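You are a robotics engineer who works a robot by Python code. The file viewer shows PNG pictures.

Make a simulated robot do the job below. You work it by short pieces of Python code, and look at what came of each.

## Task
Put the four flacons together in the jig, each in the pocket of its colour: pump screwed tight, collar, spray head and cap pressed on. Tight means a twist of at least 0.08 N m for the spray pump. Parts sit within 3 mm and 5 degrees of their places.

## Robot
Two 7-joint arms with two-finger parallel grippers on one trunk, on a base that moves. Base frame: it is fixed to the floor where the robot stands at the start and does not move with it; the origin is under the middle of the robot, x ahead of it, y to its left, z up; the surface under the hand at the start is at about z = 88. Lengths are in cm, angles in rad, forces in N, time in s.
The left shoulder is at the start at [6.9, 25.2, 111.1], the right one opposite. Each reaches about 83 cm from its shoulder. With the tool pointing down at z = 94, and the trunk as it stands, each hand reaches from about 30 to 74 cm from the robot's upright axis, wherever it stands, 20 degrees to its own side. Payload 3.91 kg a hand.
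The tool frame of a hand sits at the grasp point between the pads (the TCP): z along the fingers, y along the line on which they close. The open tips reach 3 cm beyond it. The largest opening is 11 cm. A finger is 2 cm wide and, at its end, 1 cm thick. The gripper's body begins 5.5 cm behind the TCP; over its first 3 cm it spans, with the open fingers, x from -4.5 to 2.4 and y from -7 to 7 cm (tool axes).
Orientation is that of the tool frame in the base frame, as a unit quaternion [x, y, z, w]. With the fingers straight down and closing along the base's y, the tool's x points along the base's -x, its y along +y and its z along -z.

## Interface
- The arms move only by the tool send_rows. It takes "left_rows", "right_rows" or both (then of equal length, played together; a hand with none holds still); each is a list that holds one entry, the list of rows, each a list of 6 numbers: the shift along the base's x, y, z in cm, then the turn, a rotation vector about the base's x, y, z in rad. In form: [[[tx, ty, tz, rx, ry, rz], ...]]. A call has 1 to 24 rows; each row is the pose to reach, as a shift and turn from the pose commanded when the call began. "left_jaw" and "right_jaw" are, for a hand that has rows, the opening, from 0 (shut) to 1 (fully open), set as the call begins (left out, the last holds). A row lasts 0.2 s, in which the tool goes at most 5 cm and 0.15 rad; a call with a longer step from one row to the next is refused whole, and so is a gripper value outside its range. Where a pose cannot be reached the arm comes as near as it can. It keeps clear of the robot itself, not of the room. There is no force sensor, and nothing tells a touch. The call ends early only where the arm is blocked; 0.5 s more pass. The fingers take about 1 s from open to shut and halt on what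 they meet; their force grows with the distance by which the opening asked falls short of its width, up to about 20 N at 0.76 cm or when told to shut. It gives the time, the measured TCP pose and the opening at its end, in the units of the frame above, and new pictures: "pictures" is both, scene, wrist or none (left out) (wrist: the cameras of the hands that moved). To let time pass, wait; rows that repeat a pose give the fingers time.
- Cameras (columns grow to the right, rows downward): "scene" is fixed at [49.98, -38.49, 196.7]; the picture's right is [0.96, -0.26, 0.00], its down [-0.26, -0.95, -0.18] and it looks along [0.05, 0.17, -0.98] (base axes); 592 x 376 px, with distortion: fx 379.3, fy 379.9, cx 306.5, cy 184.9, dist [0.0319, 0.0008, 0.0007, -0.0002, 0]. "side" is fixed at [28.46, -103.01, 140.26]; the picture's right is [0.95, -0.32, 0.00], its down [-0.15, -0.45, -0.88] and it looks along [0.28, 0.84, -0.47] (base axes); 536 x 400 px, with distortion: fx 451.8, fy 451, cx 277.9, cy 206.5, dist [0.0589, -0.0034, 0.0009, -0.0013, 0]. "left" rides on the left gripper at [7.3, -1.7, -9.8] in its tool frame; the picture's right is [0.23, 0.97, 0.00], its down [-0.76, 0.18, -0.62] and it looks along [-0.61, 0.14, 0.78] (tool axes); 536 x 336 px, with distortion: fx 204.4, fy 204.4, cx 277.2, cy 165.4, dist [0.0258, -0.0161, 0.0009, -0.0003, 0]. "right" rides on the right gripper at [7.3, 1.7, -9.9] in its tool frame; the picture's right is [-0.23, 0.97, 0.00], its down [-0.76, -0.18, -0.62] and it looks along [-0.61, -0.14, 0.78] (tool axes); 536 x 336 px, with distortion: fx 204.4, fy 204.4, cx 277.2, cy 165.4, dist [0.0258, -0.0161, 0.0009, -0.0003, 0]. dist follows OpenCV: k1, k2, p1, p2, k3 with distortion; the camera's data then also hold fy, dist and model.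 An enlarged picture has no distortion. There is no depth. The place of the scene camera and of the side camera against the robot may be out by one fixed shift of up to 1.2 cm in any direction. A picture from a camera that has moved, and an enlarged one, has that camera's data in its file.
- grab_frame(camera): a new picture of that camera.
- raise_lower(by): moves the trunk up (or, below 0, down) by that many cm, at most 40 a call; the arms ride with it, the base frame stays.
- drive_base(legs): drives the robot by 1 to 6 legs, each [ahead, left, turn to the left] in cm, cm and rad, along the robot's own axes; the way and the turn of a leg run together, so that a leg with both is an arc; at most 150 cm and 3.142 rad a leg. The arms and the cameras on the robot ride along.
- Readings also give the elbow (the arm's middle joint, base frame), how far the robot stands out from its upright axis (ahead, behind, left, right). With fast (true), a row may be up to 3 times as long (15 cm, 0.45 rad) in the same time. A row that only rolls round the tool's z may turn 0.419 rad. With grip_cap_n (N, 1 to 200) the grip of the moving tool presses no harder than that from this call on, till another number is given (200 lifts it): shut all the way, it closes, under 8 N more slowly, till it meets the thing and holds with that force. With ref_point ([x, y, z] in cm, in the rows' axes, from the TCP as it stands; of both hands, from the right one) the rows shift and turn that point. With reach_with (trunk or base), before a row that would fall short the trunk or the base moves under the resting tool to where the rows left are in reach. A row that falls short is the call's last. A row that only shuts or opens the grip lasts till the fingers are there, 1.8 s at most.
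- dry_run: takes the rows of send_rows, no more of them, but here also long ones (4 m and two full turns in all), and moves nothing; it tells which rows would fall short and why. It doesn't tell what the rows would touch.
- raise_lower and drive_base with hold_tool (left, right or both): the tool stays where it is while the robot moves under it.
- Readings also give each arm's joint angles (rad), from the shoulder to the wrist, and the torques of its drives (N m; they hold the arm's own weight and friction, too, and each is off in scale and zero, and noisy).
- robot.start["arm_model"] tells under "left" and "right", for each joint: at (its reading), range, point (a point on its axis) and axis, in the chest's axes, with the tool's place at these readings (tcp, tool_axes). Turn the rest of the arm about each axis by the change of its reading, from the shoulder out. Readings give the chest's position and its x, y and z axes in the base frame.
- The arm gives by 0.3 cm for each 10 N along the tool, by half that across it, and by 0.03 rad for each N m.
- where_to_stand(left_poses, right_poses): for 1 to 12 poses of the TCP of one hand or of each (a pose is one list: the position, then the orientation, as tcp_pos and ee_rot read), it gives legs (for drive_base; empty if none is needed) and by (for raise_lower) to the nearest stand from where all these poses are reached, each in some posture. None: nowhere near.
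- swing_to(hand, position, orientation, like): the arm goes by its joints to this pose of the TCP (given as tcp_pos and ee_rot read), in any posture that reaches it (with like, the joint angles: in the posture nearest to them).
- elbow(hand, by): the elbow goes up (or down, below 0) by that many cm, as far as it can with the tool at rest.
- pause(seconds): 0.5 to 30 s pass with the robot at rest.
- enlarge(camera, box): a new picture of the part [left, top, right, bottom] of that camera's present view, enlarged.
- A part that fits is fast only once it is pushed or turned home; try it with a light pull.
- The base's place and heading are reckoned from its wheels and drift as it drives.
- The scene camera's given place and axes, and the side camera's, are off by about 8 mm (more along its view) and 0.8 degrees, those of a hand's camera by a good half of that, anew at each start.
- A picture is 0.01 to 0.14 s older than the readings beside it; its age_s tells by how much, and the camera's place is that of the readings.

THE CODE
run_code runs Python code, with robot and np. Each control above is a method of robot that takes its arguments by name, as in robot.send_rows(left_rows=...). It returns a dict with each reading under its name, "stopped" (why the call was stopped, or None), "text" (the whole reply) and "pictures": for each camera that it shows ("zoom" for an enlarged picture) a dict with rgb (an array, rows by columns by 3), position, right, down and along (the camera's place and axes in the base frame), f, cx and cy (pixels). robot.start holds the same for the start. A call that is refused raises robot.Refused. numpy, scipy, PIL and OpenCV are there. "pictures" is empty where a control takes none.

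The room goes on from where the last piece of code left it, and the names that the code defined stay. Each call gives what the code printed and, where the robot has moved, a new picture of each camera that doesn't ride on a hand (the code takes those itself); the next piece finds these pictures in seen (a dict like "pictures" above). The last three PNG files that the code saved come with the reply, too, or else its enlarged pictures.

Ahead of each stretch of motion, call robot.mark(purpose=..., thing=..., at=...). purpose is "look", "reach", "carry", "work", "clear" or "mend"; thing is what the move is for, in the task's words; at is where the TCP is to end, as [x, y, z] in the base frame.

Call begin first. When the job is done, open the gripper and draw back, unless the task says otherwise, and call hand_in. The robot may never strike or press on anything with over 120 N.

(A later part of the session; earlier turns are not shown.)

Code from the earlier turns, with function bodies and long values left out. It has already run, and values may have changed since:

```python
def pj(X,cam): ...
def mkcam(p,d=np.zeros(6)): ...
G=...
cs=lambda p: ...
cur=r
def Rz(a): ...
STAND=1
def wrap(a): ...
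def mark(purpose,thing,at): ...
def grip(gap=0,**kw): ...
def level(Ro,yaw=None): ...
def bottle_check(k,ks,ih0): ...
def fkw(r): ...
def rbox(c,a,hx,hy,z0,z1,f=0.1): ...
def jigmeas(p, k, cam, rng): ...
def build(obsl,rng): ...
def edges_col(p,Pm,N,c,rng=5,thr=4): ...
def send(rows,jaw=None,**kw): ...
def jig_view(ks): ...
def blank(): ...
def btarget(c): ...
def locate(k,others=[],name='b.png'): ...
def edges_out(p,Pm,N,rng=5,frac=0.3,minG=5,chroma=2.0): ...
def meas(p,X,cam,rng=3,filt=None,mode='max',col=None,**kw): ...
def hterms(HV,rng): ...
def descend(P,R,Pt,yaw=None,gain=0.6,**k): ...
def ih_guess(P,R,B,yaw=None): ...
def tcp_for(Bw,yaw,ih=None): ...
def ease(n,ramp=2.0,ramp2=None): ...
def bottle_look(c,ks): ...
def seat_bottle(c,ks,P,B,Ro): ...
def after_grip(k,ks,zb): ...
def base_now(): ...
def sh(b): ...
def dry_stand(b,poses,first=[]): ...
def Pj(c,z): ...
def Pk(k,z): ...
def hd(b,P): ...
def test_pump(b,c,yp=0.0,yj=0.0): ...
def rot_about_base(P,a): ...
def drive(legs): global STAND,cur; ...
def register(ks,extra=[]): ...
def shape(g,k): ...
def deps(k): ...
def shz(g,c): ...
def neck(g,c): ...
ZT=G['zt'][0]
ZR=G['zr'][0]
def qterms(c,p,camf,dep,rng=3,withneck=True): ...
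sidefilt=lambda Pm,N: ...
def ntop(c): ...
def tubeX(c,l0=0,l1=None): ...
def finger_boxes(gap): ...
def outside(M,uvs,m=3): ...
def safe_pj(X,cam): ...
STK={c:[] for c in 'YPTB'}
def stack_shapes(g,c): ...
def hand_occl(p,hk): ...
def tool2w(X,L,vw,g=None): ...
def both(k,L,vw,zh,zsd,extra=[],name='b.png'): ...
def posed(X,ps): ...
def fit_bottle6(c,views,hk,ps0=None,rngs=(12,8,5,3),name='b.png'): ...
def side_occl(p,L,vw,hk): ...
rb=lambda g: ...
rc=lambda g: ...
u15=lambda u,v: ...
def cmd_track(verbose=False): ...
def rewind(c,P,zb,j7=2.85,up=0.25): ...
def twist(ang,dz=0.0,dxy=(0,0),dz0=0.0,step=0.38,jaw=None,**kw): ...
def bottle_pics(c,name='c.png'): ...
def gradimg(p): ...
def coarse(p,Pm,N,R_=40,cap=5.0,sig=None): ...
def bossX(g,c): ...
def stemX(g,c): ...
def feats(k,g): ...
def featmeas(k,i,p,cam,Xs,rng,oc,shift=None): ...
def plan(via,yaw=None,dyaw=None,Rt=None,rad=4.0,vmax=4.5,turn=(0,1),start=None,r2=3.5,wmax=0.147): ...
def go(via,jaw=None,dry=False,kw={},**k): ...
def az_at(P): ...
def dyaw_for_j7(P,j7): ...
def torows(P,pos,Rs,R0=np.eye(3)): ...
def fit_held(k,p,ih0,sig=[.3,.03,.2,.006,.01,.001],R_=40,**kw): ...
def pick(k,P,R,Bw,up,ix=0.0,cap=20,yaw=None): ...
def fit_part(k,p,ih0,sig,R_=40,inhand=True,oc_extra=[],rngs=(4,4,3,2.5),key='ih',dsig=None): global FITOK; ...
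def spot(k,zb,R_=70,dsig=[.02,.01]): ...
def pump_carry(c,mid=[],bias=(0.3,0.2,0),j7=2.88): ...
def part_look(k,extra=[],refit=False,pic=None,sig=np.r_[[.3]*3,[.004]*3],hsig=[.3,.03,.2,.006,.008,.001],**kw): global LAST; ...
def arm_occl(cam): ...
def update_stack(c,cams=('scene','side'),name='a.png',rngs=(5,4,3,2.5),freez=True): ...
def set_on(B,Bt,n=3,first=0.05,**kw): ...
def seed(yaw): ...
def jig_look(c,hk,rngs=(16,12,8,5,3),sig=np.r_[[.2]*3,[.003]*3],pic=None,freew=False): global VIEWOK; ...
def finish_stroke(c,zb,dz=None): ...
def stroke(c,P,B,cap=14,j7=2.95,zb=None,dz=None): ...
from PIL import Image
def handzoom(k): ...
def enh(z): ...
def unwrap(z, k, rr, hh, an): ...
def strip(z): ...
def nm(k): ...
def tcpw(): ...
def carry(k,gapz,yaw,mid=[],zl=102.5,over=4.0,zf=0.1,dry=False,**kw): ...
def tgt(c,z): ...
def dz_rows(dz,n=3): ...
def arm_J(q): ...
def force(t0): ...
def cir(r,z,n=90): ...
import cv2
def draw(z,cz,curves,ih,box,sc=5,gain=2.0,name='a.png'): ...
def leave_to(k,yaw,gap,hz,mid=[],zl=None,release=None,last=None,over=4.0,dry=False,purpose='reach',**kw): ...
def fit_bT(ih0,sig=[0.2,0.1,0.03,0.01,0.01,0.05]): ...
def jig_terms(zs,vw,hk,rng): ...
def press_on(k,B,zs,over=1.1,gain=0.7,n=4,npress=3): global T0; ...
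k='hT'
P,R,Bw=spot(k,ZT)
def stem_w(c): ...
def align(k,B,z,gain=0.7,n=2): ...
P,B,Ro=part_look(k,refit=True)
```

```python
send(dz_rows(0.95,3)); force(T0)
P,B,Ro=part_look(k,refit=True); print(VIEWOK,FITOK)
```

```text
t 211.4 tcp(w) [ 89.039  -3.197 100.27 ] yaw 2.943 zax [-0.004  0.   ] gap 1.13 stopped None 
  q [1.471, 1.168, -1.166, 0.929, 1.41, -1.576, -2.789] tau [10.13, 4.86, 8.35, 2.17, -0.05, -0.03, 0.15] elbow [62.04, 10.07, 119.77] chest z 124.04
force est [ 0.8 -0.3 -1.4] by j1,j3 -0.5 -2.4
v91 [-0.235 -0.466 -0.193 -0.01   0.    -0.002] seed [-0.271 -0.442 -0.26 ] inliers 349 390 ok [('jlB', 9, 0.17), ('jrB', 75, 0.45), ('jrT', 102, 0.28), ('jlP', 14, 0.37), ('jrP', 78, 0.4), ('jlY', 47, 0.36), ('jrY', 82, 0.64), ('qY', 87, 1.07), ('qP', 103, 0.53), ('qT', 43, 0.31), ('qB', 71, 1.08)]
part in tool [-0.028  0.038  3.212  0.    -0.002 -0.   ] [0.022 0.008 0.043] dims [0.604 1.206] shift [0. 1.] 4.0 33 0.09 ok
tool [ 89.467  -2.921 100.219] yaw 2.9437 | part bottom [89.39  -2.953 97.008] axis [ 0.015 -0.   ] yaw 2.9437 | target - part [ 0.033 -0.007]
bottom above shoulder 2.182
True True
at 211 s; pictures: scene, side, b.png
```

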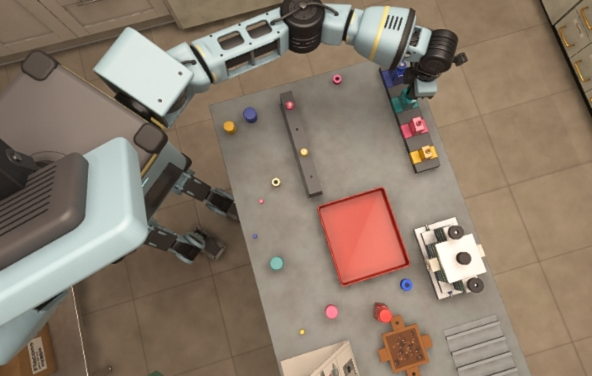

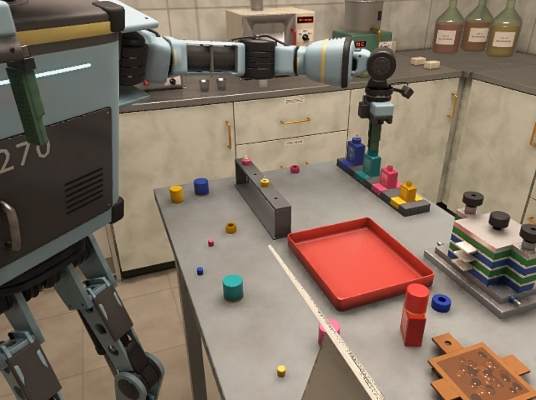

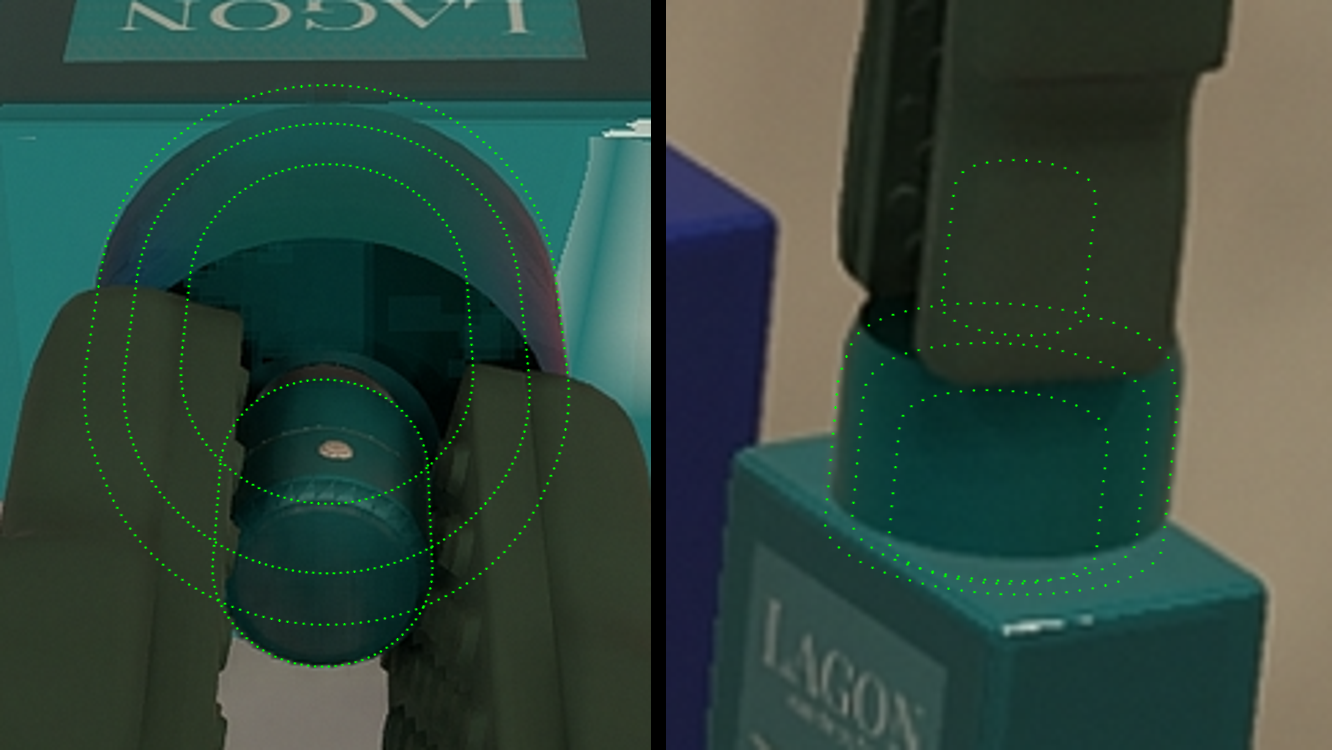

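```python
send(dz_rows(-0.42,2))
STK['T'].append(('hT',1.83))
k='capT'
leave_to(k,2.4,5.6,96.0,release=2.8,last='hT',zl=104.5,over=4.0,mid=[[55,-29,103]],dry=True)
leave_to(k,2.4,5.6,96.0,release=2.8,last='hT',zl=104.5,over=4.0,mid=[[55,-29,103]])
P,R,Bw=spot(k,ZT)
update_stack('T')
```

```text
t 212.2 tcp(w) [89.188 -3.125 99.92 ] yaw 2.943 zax [-0.004  0.   ] gap 1.13 stopped None 
  q [1.468, 1.161, -1.166, 0.915, 1.408, -1.569, -2.796] tau [8.85, 4.63, 7.56, 2.06, 0.02, 0.15, 0.05] elbow [61.79, 9.61, 119.46] chest z 124.05
18 rows: every row is in reach
t 212.8 tcp(w) [89.168 -3.135 99.88 ] yaw 2.949 zax [-0.002  0.   ] gap 2.84 stopped None 
  q [1.466, 1.162, -1.164, 0.918, 1.408, -1.569, -2.787] tau [10.34, 5.11, 8.21, 1.79, -0.11, -0.05, 0.0] elbow [61.7, 9.64, 119.49] chest z 124.05
t 216.9 tcp(w) [ 41.591 -39.455  95.99 ] yaw 2.404 zax [-0.002  0.005] gap 5.63 stopped None 
  q [1.438, 0.412, -1.412, 1.85, 1.26, -1.672, -1.669] tau [12.42, -0.73, 10.25, 3.08, -0.16, 0.03, 0.08] elbow [57.8, -13.87, 112.99] chest z 124.25
part in tool [0.039 0.039 8.327 0.003 0.002 0.   ] [0.029 0.009 0.062] dims [1.786 3.591] shift [6. 2.] 4.8 162 0.13 ok
seen at [ 41.537 -39.414  87.689] expected [ 41.656 -39.291  87.684] tool [ 41.531 -39.39   96.016]
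T flacon - pocket [ 0.034 -0.014 -0.008] top part hT [-0.009 -0.018  1.744] [0.012 0.014 0.013]
at 217 s; pictures: scene, side, b.png, a.png
```

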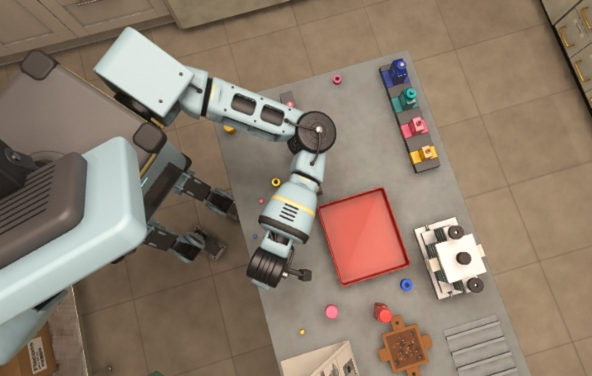

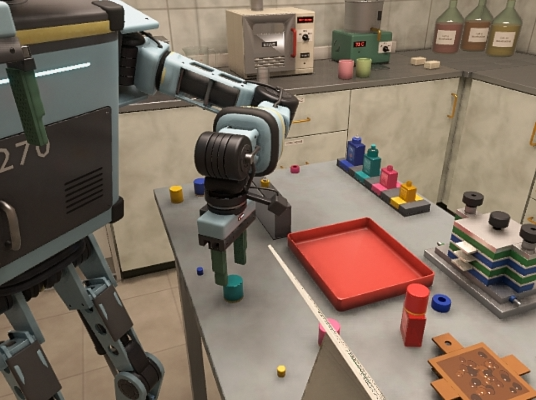

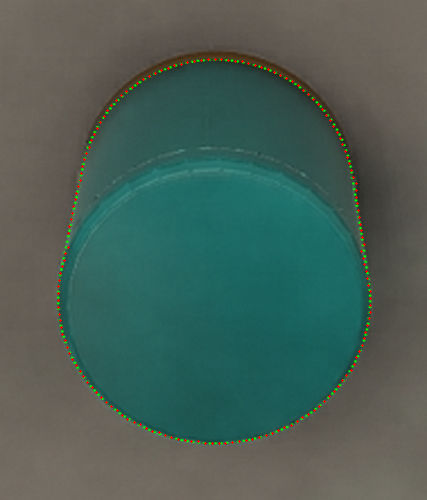

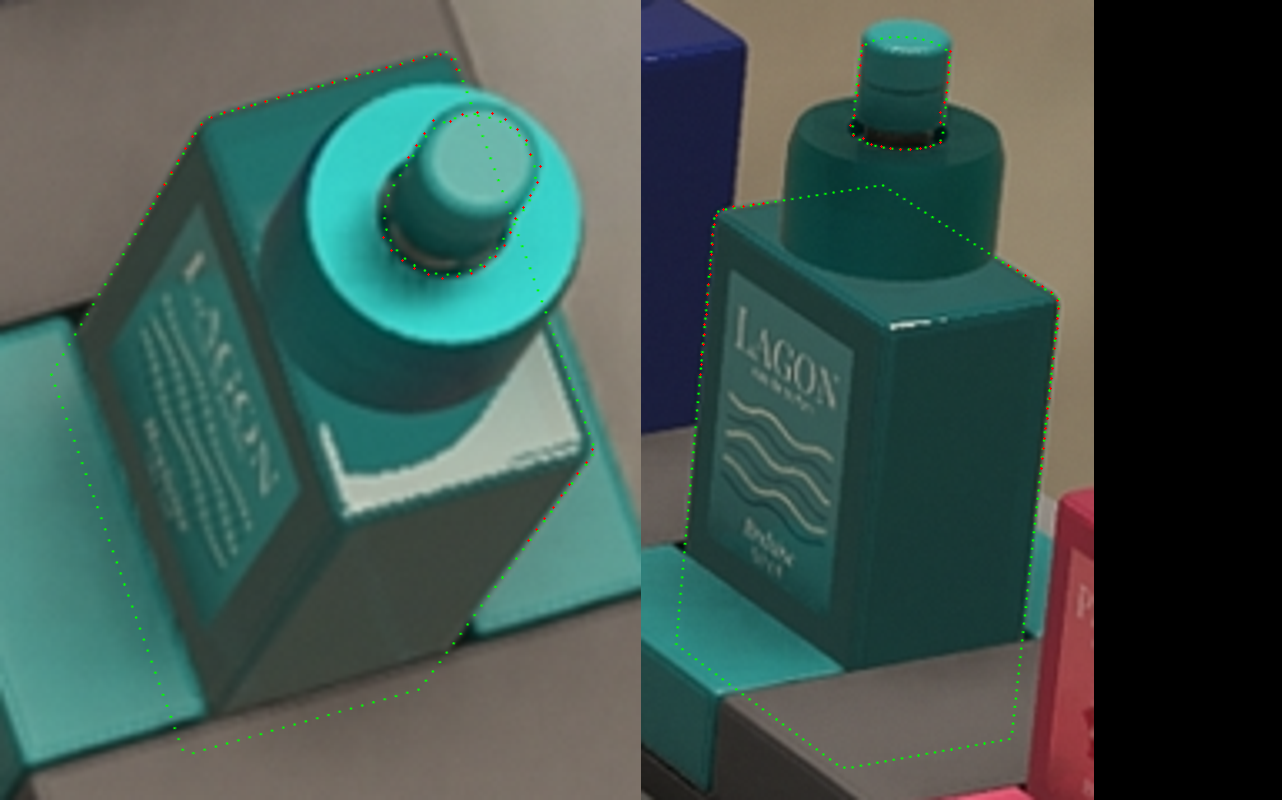

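```python
STK['T'][-1]=('hT',2.0); update_stack('T',rngs=(3,2.5,2,2))
print(STK['T'])
assert FITOK
pick(k,P,R,Bw,1.2,ix=0.0,cap=20); assert FITOK and cur['left_finger_gap']>3
print(G['ih'])
```

```text
T flacon - pocket [ 0.048 -0.003 -0.005] top part hT [0.02  0.031 1.958] [0.012 0.013 0.011]
[('pT', 0.15724864744835226), ('colT', 0.1251136871142436), ('hT', 1.958159213471078)]
t 217.9 tcp(w) [ 41.772 -39.492  91.89 ] yaw 2.404 zax [-0.     0.004] gap 5.63 stopped None 
  q [1.379, 0.408, -1.456, 1.803, 1.189, -1.606, -1.7] tau [12.35, -0.45, 9.68, 2.95, -0.13, -0.03, 0.1] elbow [56.96, -13.14, 110.99] chest z 124.25
t 218.7 tcp(w) [ 41.742 -39.473  91.92 ] yaw 2.404 zax [-0.002  0.001] gap 3.44 stopped None 
  q [1.379, 0.412, -1.454, 1.806, 1.187, -1.604, -1.7] tau [11.9, -0.48, 10.23, 2.95, -0.1, -0.12, 0.04] elbow [56.96, -13.14, 110.99] chest z 124.25
part in tool [-0.107  0.027  4.185  0.002  0.001 -0.   ] [0.012 0.009 0.028] dims [1.786 3.591] shift [-1.  4.] 4.7 107 0.17 ok
[-0.107  0.027  4.185  0.002  0.001 -0.   ]
at 219 s; pictures: scene, side, a.png, c.png
```

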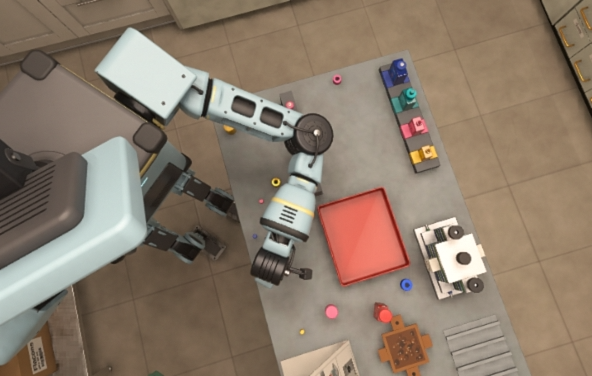

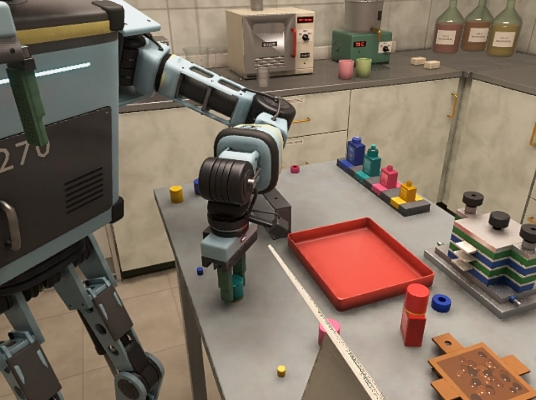

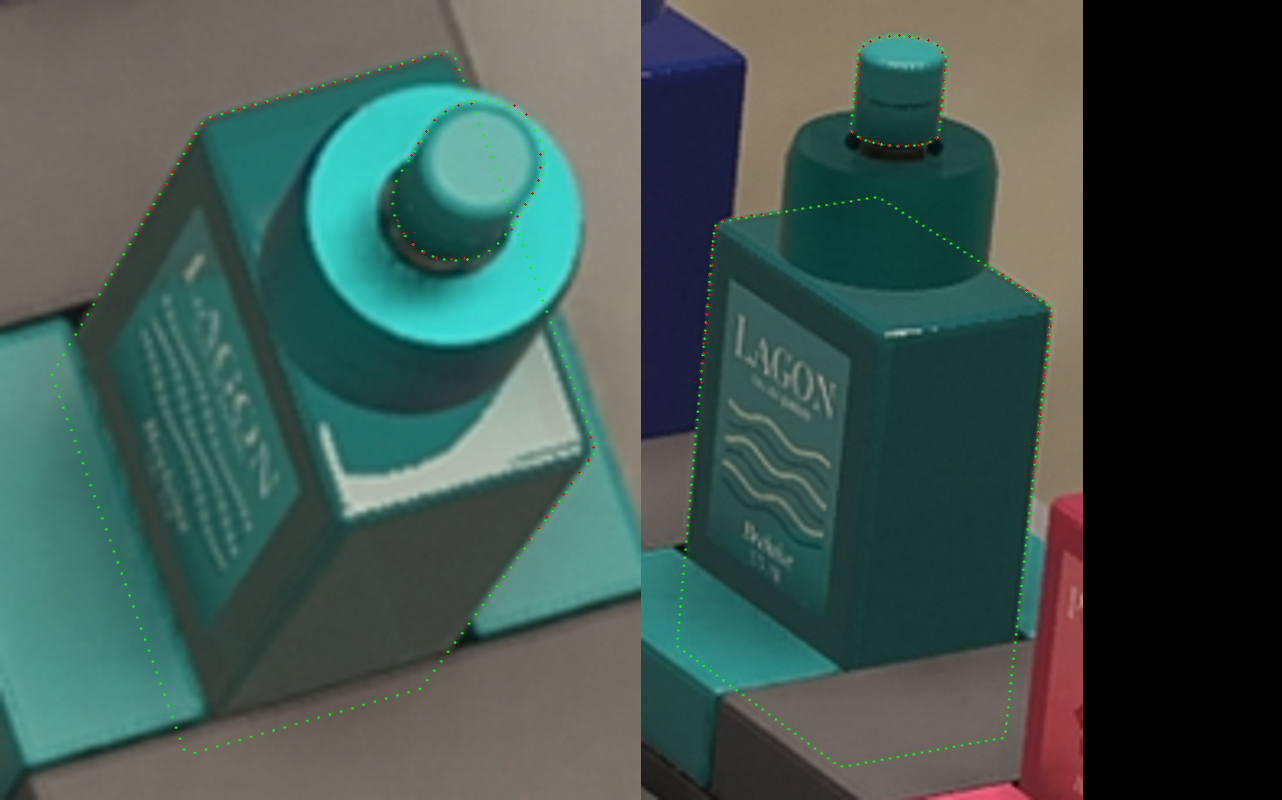

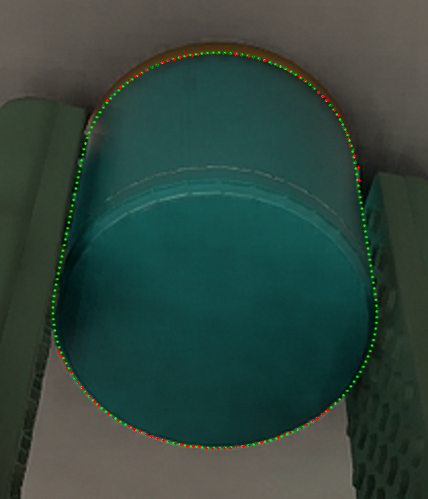

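```python
carry(k,1.73+0.5,2.95,over=5.0,zl=100,mid=[[58,-30,104.5]],dry=True)
carry(k,1.73+0.5,2.95,over=5.0,zl=100,mid=[[58,-30,104.5]])
P,B,Ro=part_look(k,refit=True); print(VIEWOK,FITOK)
```

```text
[[ 41.74 -39.47 100.  ]
 [ 58.   -30.   104.5 ]
 [ 89.23  -3.15 106.32]
 [ 89.23  -3.15 101.32]]
19 rows: every row is in reach
[[ 41.74 -39.47 100.  ]
 [ 58.   -30.   104.5 ]
 [ 89.23  -3.15 106.32]
 [ 89.23  -3.15 101.32]]
t 222.9 tcp(w) [ 89.381  -3.332 101.18 ] yaw 2.943 zax [0. 0.] gap 3.44 stopped None 
  q [1.484, 1.161, -1.159, 0.913, 1.4, -1.592, -2.798] tau [9.66, 4.91, 7.73, 2.21, -0.14, -0.07, 0.14] elbow [61.65, 9.68, 119.92] chest z 124.23
v94 [-0.282 -0.593 -0.325 -0.01  -0.    -0.   ] seed [-0.27  -0.443 -0.257] inliers 351 381 ok [('jlB', 8, 0.36), ('jrB', 73, 0.33), ('jrT', 96, 0.22), ('jlP', 24, 0.1), ('jrP', 76, 0.32), ('jlY', 48, 0.47), ('jrY', 80, 0.49), ('qY', 78, 1.07), ('qP', 100, 0.43), ('qT', 53, 0.29), ('qB', 83, 1.11)]
part in tool [-0.096  0.027  4.173  0.003  0.001 -0.   ] [0.011 0.009 0.025] dims [1.786 3.591] shift [0. 0.] 4.8 110 0.18 ok
tool [ 89.707  -2.925 101.153] yaw 2.9431 | part bottom [89.566 -2.941 96.981] axis [0.01  0.005] yaw 2.9431 | target - part [-0.112  0.004]
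bottom above shoulder 2.156
True True
at 223 s; pictures: scene, side, b.png
```

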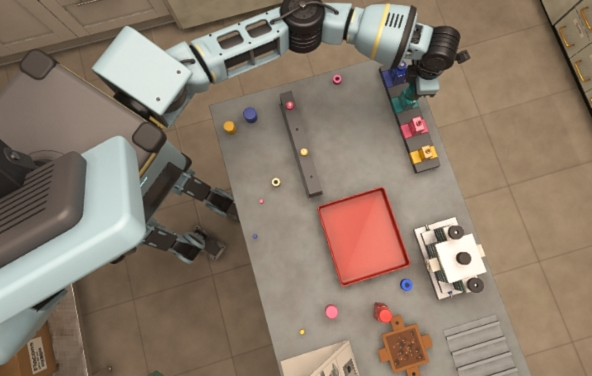

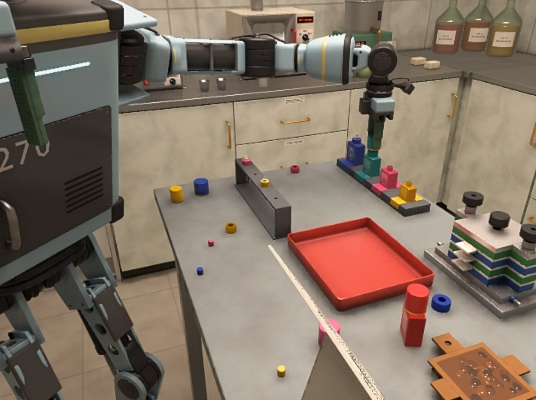

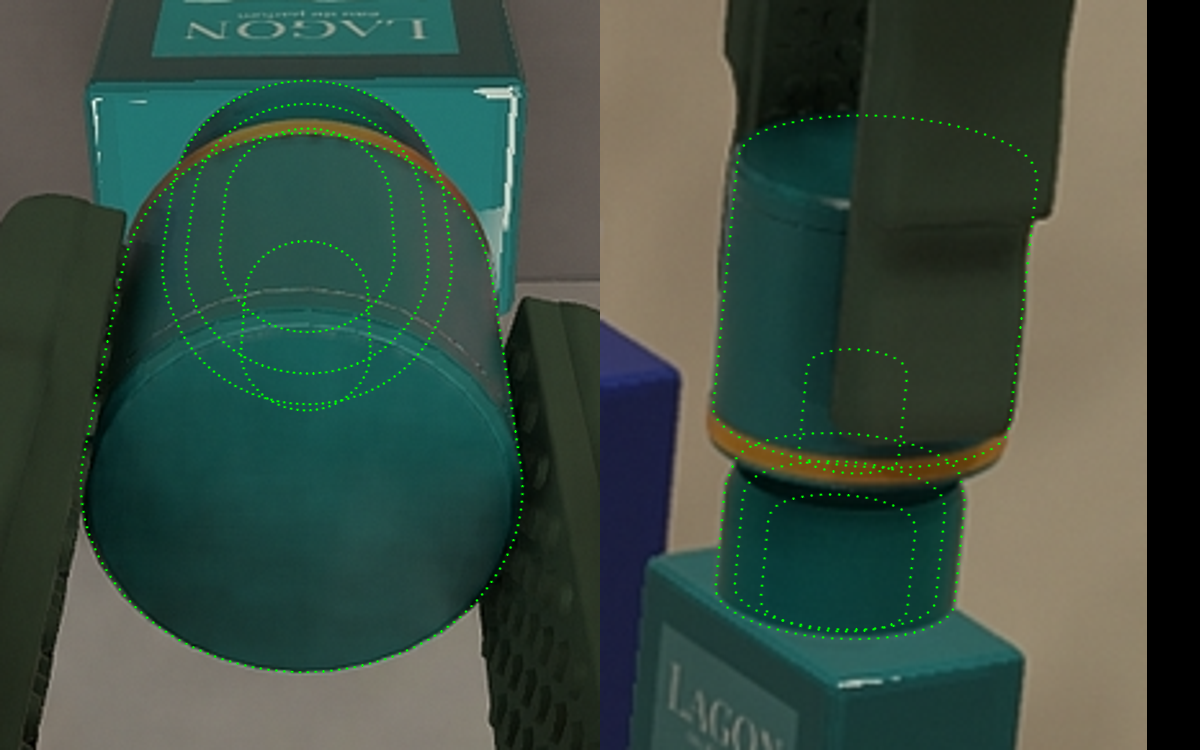

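```python
press_on(k,B,0.13,over=1.15,gain=0.85,n=5,npress=3)
P,B,Ro=part_look(k,refit=True); print(VIEWOK,FITOK)
```

```text
t 225.1 tcp(w) [89.247 -3.074 99.19 ] yaw 2.949 zax [ 0.008 -0.005] gap 3.47 stopped None 
  q [1.429, 1.157, -1.154, 0.909, 1.408, -1.536, -2.794] tau [2.94, 2.16, 1.29, 1.98, 0.4, -0.21, -0.03] elbow [61.6, 9.95, 118.94] chest z 124.18
force est [-2.8  1.9 16.8] by j1,j3 13.8 22.8
v95 [-0.28  -0.541 -0.272 -0.01   0.001  0.   ] seed [-0.267 -0.451 -0.261] inliers 372 393 ok [('jlB', 8, 0.12), ('jrB', 75, 0.3), ('jrT', 103, 0.27), ('jlP', 14, 0.29), ('jrP', 79, 0.37), ('jlY', 46, 0.29), ('jrY', 80, 0.51), ('qY', 89, 1.14), ('qP', 105, 0.44), ('qT', 27, 1.05), ('qB', 77, 1.13)]
part in tool [-0.095  0.022  4.007  0.001  0.001 -0.   ] [0.01  0.008 0.023] dims [1.786 3.591] shift [0. 4.] 4.5 109 0.17 ok
tool [89.471 -2.828 98.997] yaw 2.9484 | part bottom [89.366 -2.85  94.99 ] axis [0.001 0.006] yaw 2.9484 | target - part [ 0.088 -0.086]
bottom above shoulder 0.164
True True
at 225 s; pictures: scene, side, b.png
```

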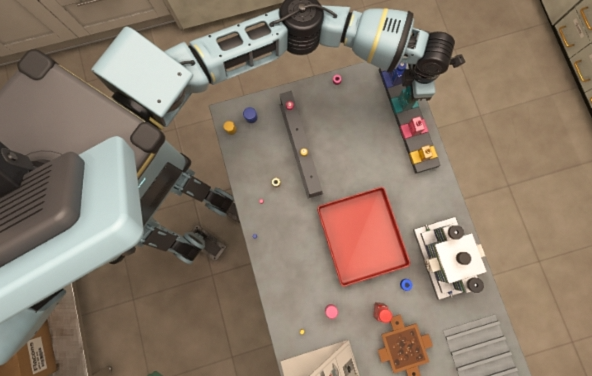

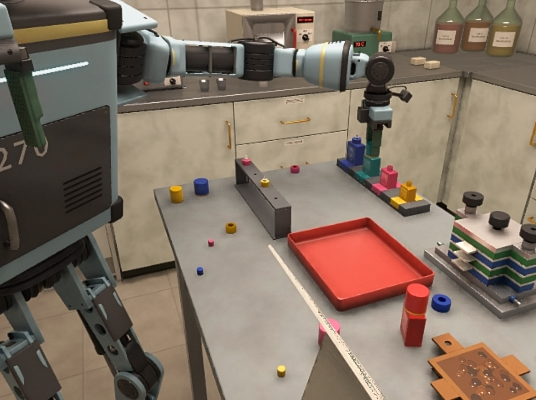

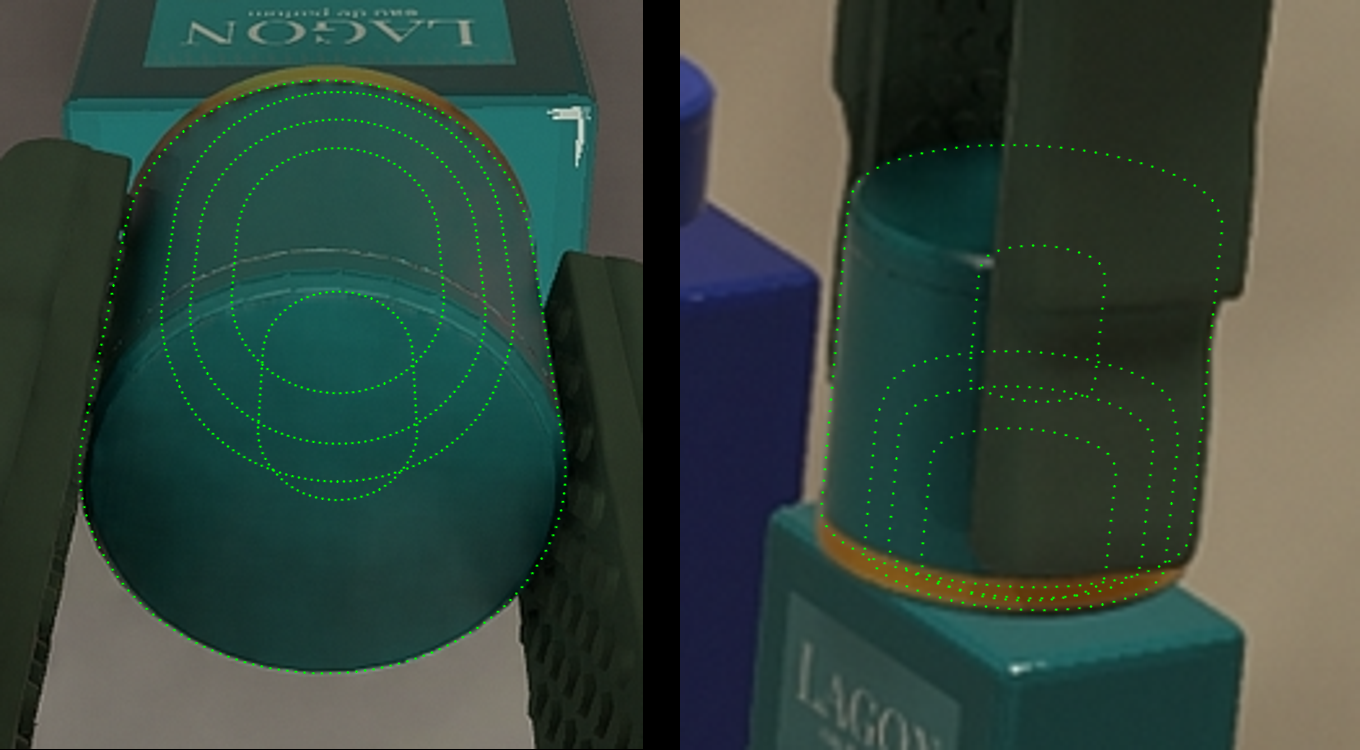

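```python
send(dz_rows(1.35,3)); force(T0)
P,B,Ro=part_look(k,refit=True); print(VIEWOK,FITOK)
```

```text
t 226.2 tcp(w) [89.211 -3.295 99.27 ] yaw 2.945 zax [ 0.002 -0.   ] gap 3.4 stopped None 
  q [1.436, 1.162, -1.15, 0.923, 1.405, -1.55, -2.789] tau [10.34, 5.65, 8.29, 2.05, 0.16, -0.27, 0.09] elbow [61.97, 9.81, 119.55] chest z 124.28
force est [ 1.9  0.7 -2.2] by j1,j3 -1.4 -2.0
v96 [-0.388 -0.398 -0.201 -0.009  0.002 -0.001] seed [-0.27  -0.454 -0.261] inliers 378 397 ok [('jlB', 8, 0.09), ('jrB', 75, 0.32), ('jrT', 110, 0.32), ('jlP', 14, 0.36), ('jrP', 79, 0.42), ('jlY', 46, 0.23), ('jrY', 81, 0.56), ('qY', 86, 1.16), ('qP', 104, 0.48), ('qT', 31, 0.66), ('qB', 71, 1.11)]
part in tool [-0.094  0.025  3.991  0.002  0.002 -0.   ] [0.01  0.008 0.025] dims [1.786 3.591] shift [0. 1.] 4.8 106 0.16 ok
tool [89.505 -2.901 99.277] yaw 2.945 | part bottom [89.384 -2.916 95.288] axis [0.004 0.004] yaw 2.945 | target - part [ 0.069 -0.02 ]
bottom above shoulder 0.462
True True
at 226 s; pictures: scene, side, b.png
```

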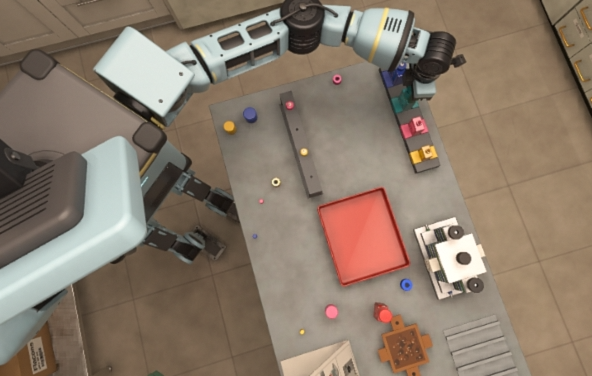

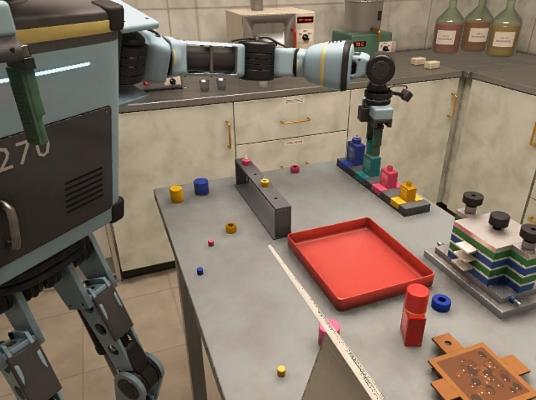

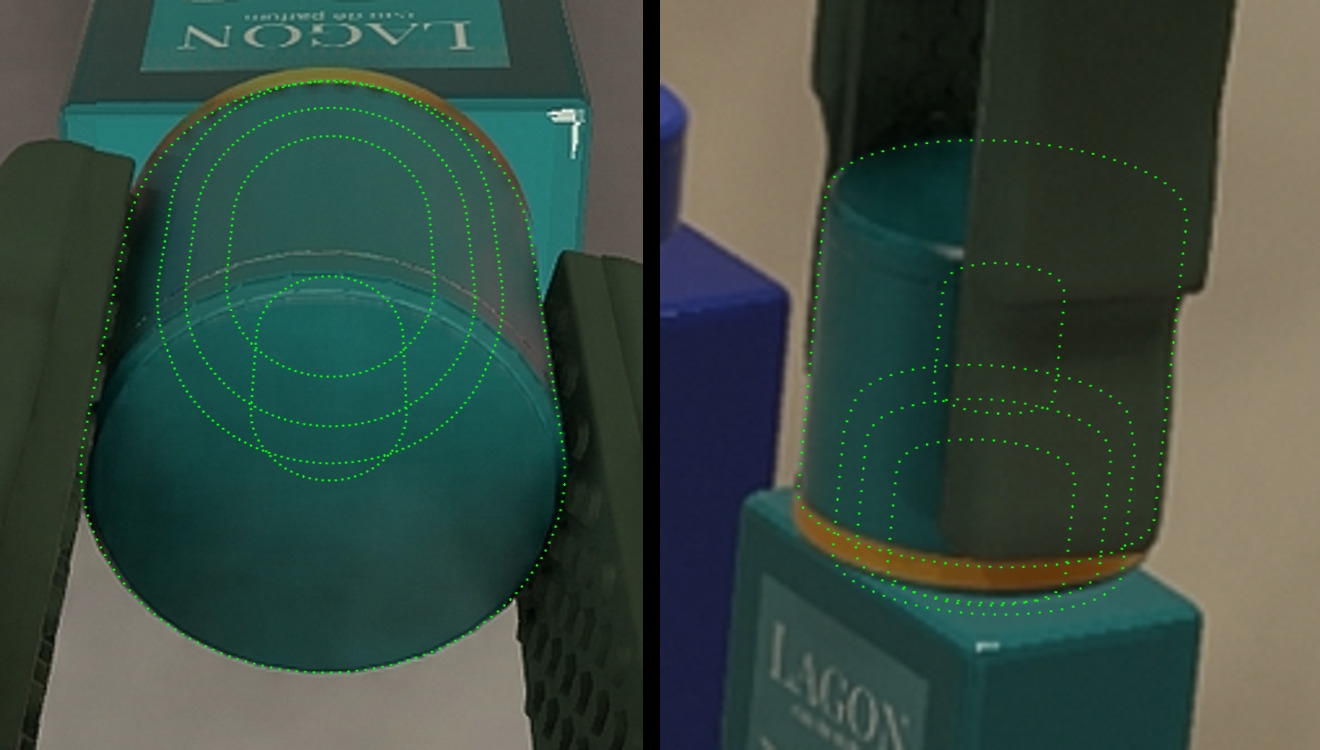

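```python
send(dz_rows(-0.38,2))
STK['T'].append(('capT',0.12))
P0=tcpw(); mark('clear','teal cap',[P0[0],P0[1],105]); grip(5.2); assert cur['left_finger_gap']>4.8
print(base_now(),sh(base_now()))
def yaw_j7(b,P,j7):
    # approximate world yaw of the tool for a given joint 7 at stand b
    s=sh(b); d=np.array(P[:2])-s[:2]; r=np.linalg.norm(d); az=np.arctan2(d[1],d[0])
    off=np.interp(r,[30,41,55,60],[-0.95,-0.72,-0.48,-0.42])
    return float(wrap(j7+az+off))
for P_,yw,j7 in [((89.2,-3.2),2.945,-2.789),((41.7,-39.5),2.404,-1.7),((47.3,-48.5),2.6,-1.8),((50.4,-33),2.5,-1.77),((77.9,-5.8),2.957,-2.356),((59.4,-30.5),3.083,-1.475)]:
    print(round(yaw_j7(base_now(),P_,j7),2),yw)
for b in [(10.5,-27,-1.05),(10.5,-28,-1.0)]:
    print('stand',b,sh(np.array(b)))
    for name,pp in [('jY',[Pj('Y',106),Pj('Y',96.3)]),('jP',[Pj('P',107),Pj('P',97)]),('jB',[Pj('B',106),Pj('B',98.5)]),('pP',[Pk('pP',106),Pk('pP',98.4)]),('colP',[Pk('colP',102),Pk('colP',91)]),('colB',[Pk('colB',102),Pk('colB',91)]),('capB',[Pk('capB',102),Pk('capB',92)]),('hY',[Pk('hY',102),Pk('hY',91)]),('capP',[Pk('capP',102),Pk('capP',92)])]:
        print(name,end=': '); dry_stand(np.array(b),[(p,yaw_j7(np.array(b),p,-1.5)) for p in pp])
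```

```text
t 226.9 tcp(w) [89.049 -3.157 99.08 ] yaw 2.945 zax [ 0.004 -0.002] gap 3.4 stopped None 
  q [1.429, 1.164, -1.148, 0.927, 1.407, -1.545, -2.789] tau [9.64, 4.96, 7.74, 1.99, 0.2, -0.51, 0.03] elbow [62.11, 10.03, 119.22] chest z 124.29
t 227.6 tcp(w) [89.076 -3.007 99.17 ] yaw 2.945 zax [-0.    -0.002] gap 5.25 stopped None 
  q [1.431, 1.162, -1.15, 0.922, 1.408, -1.55, -2.791] tau [9.67, 5.38, 7.67, 2.27, -0.09, 0.09, 0.08] elbow [62.11, 10.03, 119.22] chest z 124.29
[  9.59  -14.063  -0.818] [29.558  1.48 ]
2.99 2.945
2.61 2.404
2.74 2.6
2.75 2.5
-3.09 2.957
-2.97 3.083
stand (10.5, -27, -1.05) [ 33.503 -16.456]
jY: jP: jB: pP: colP: colB: capB: hY: capP: stand (10.5, -28, -1.0) [ 32.948 -16.32 ]
jY: jP: jB: pP: colP: colB: capB: hY: capP:
at 228 s; pictures: scene, side
```

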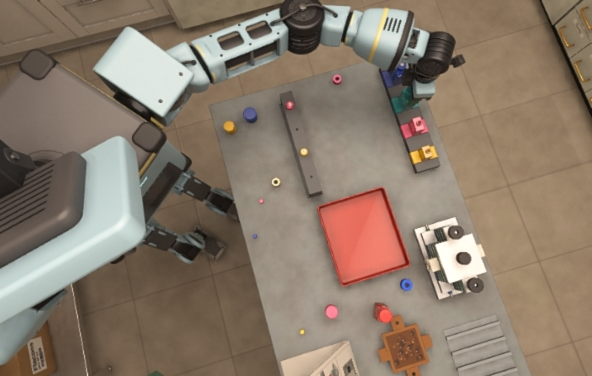

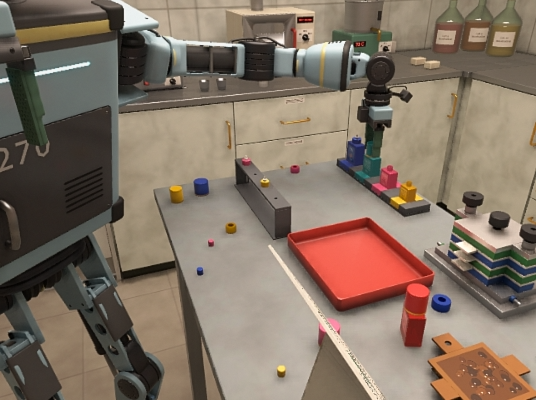

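```python
def yaw_j7(b,P,j7):
    s=sh(b); d=np.array(P[:2])-s[:2]; r=np.linalg.norm(d); az=np.arctan2(d[1],d[0])
    off=np.interp(r,[25,41,55,60],[-1.3,-0.95,-0.65,-0.47])
    return float(wrap(j7+az+off))
def test_stand(b,names):
    b=np.array(b); print('stand',b,np.round(sh(b),1))
    D={'jY':[Pj('Y',106),Pj('Y',96.3)],'jP':[Pj('P',107),Pj('P',97)],'jB':[Pj('B',106),Pj('B',98.5)]}
    for n in names:
        pp=D[n] if n in D else ([Pk(n,106),Pk(n,98.4)] if n[0]=='p' else [Pk(n,102),Pk(n,91)])
        r=dry_stand(b,[(p,yaw_j7(b,p,-1.5)) for p in pp])
        print('  ',n,round(np.linalg.norm(np.array(pp[0][:2])-sh(b)[:2]),1),str(r)[:230])
test_stand((10.5,-27,-1.05),['jY','jP','jB','pP','colP','colB','capB','hY','capP'])
test_stand((11,-40,-0.8),['jY','jP','capY','capB','hY','capP'])
test_stand((9.6,-13.5,-0.9),['jP','jB','hP','hB','colY'])
```

```text
stand [ 10.5  -27.    -1.05] [ 33.5 -16.5]
   jY 56.8 every row is in reach
   jP 56.5 every row is in reach
   jB 59.8 every row is in reach
   pP 28.8 every row is in reach
   colP 46.3 every row is in reach
   colB 55.8 every row is in reach
   capB 23.3 left hand would fall short: row 1, 2 (row 1: joint 2, 4 at its end (1 is at the shoulder); short by 16.4 cm and 0.506 rad; another posture of the arm reaches the last pose; with reach_with the robot looks for a place from which th
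   hY 43.5 every row is in reach
   capP 43.5 every row is in reach
stand [ 11.  -40.   -0.8] [ 30.7 -24.1]
   jY 59.7 every row is in reach
   jP 60.5 every row is in reach
   capY 27.0 every row is in reach
   capB 31.4 left hand would fall short: row 1 (row 1: joint 2, 5 at its end (1 is at the shoulder); short by 7.0 cm and 0.227 rad; another posture of the arm reaches the last pose; with reach_with the robot looks for a place from which the ro
   hY 37.1 every row is in reach
   capP 38.4 every row is in reach
stand [  9.6 -13.5  -0.9] [30.8  0.4]
   jP 60.2 every row is in reach
   jB 58.5 every row is in reach
   hP 24.0 left hand would fall short: row 1, 2 (row 1: joint 4 at its end (1 is at the shoulder); short by 5.2 cm and 0.052 rad; another posture of the arm reaches the last pose; with reach_with the robot looks for a place from which the ro
   hB 31.5 every row is in reach
   colY 23.4 left hand would fall short: row 1, 2 (row 1: joint 4 at its end (1 is at the shoulder); short by 3.8 cm and 0.017 rad; another posture of the arm reaches the last pose; with reach_with the robot looks for a place from which the ro
at 228 s; pictures: scene, side
```

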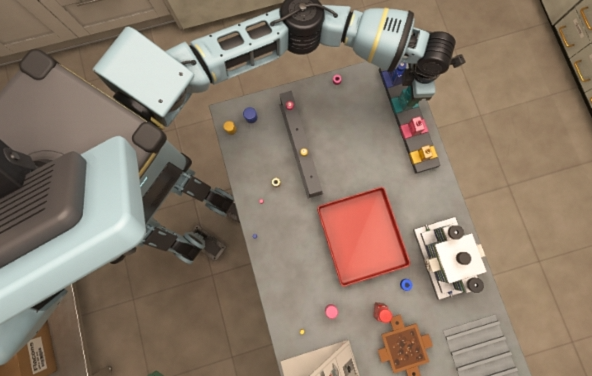

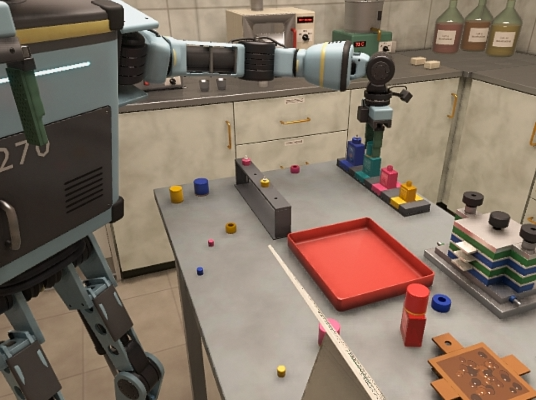

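```python
zf_=robot.enlarge(camera='scene',box=[0,190,296,376])['pictures']['zoom']
a=zf_['rgb'].astype(float); a=np.clip(255*(a/255)**0.7,0,255).astype(np.uint8)
im=cv2.resize(a,None,fx=2,fy=2,interpolation=cv2.INTER_CUBIC); cz=cs(zf_)
for b,col in [((9.6,-14),(0,255,0)),((10.5,-27),(255,255,0)),((11,-40),(255,0,0))]:
    for zz in (0,25):
        for u,v in pj(cir(29,zz,60)+np.r_[b,0],cz): cv2.circle(im,(int(2*u),int(2*v)),2 if zz else 1,col,-1)
Image.fromarray(im).save('a.png')
Rh=robot.grab_frame(camera='right')['pictures']['right']
a=Rh['rgb'].astype(float); a=np.clip(255*(a/255)**0.8,0,255).astype(np.uint8)
im=cv2.resize(a,None,fx=2,fy=2,interpolation=cv2.INTER_CUBIC); cr=mkcam(Rh)
for b,col in [((9.6,-14),(0,255,0)),((10.5,-27),(255,255,0)),((11,-40),(255,0,0))]:
    for u,v in pj(cir(29,0,60)+np.r_[b,0],cr):
        if np.isfinite(u) and abs(u)<5000 and abs(v)<5000: cv2.circle(im,(int(2*u),int(2*v)),2,col,-1)
Image.fromarray(im).save('b.png')
print(cur['stands out'],cur['right_tcp_pos'],cur['right_elbow'])
```

```text
[53.7, 28.0, 73.9, 54.2] [14.57, -57.01, 127.21] [-16.03, -54.78, 147.23]
at 228 s; pictures: a.png, b.png
```

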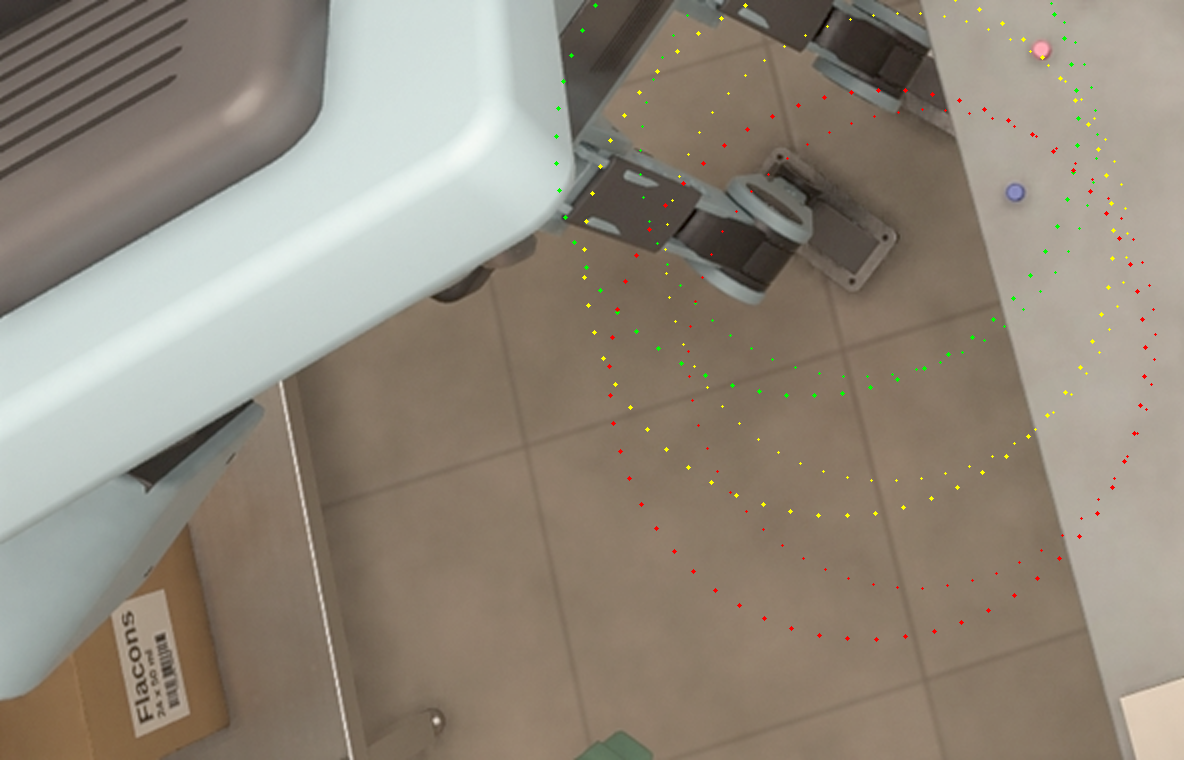

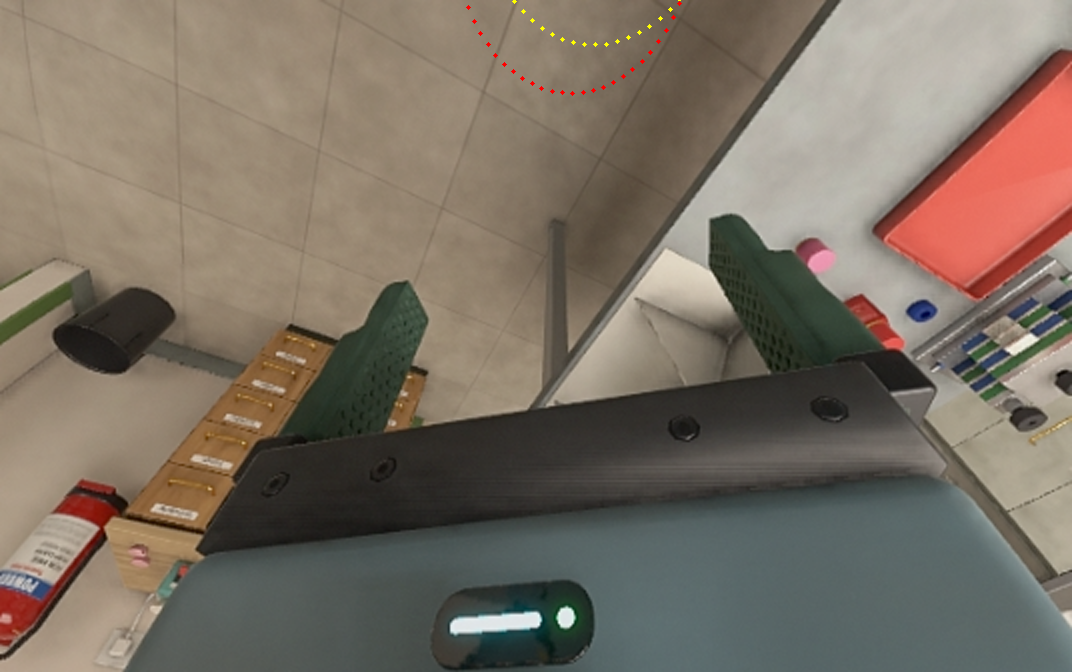

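```python
k='pY'; P0=tcpw(); H=Pk(k,102.8)
dy=dyaw_for_j7(H,2.7); print(dy,cur['left_joint angles'])
via=[[P0[0],P0[1],106.0],[H[0]+2,H[1]+0.5,106.0],list(H)]
go(via,dyaw=dy,wmax=0.40,turn=(0.17,1.0),vmax=2.6,dry=True)
mark('reach','yellow spray pump',list(Pk(k,ZR+3.3)))
go(via,dyaw=dy,wmax=0.40,turn=(0.17,1.0),vmax=2.6,jaw=4.4)
P,R,Bw=spot(k,ZR)
update_stack('T')
```

```text
4.329467464380225 [1.431, 1.162, -1.15, 0.922, 1.408, -1.55, -2.791]
19 rows: every row is in reach
t 231.6 tcp(w) [ 56.242 -11.912 102.5  ] yaw 0.992 zax [ 0.003 -0.001] gap 4.43 stopped None 
  q [1.288, 1.44, -1.14, 2.36, 1.48, -1.573, 2.712] tau [5.66, 4.21, 8.67, 1.9, -0.03, 0.09, 0.01] elbow [58.16, 18.35, 121.76] chest z 124.54
part in tool [ 0.185 -0.108  7.22   0.003  0.001  0.   ] [0.021 0.005 0.049] dims [0.969 1.291] shift [ 2. -7.] 4.9 205 0.13 ok
seen at [ 56.145 -12.09   95.292] expected [ 56.224 -11.986  95.278] tool [ 56.122 -11.878 102.512]
T flacon - pocket [ 0.074 -0.007  0.001] top part capT [0.004 0.012 0.234] [0.012 0.014 0.013]
at 232 s; pictures: scene, side, b.png, a.png
```

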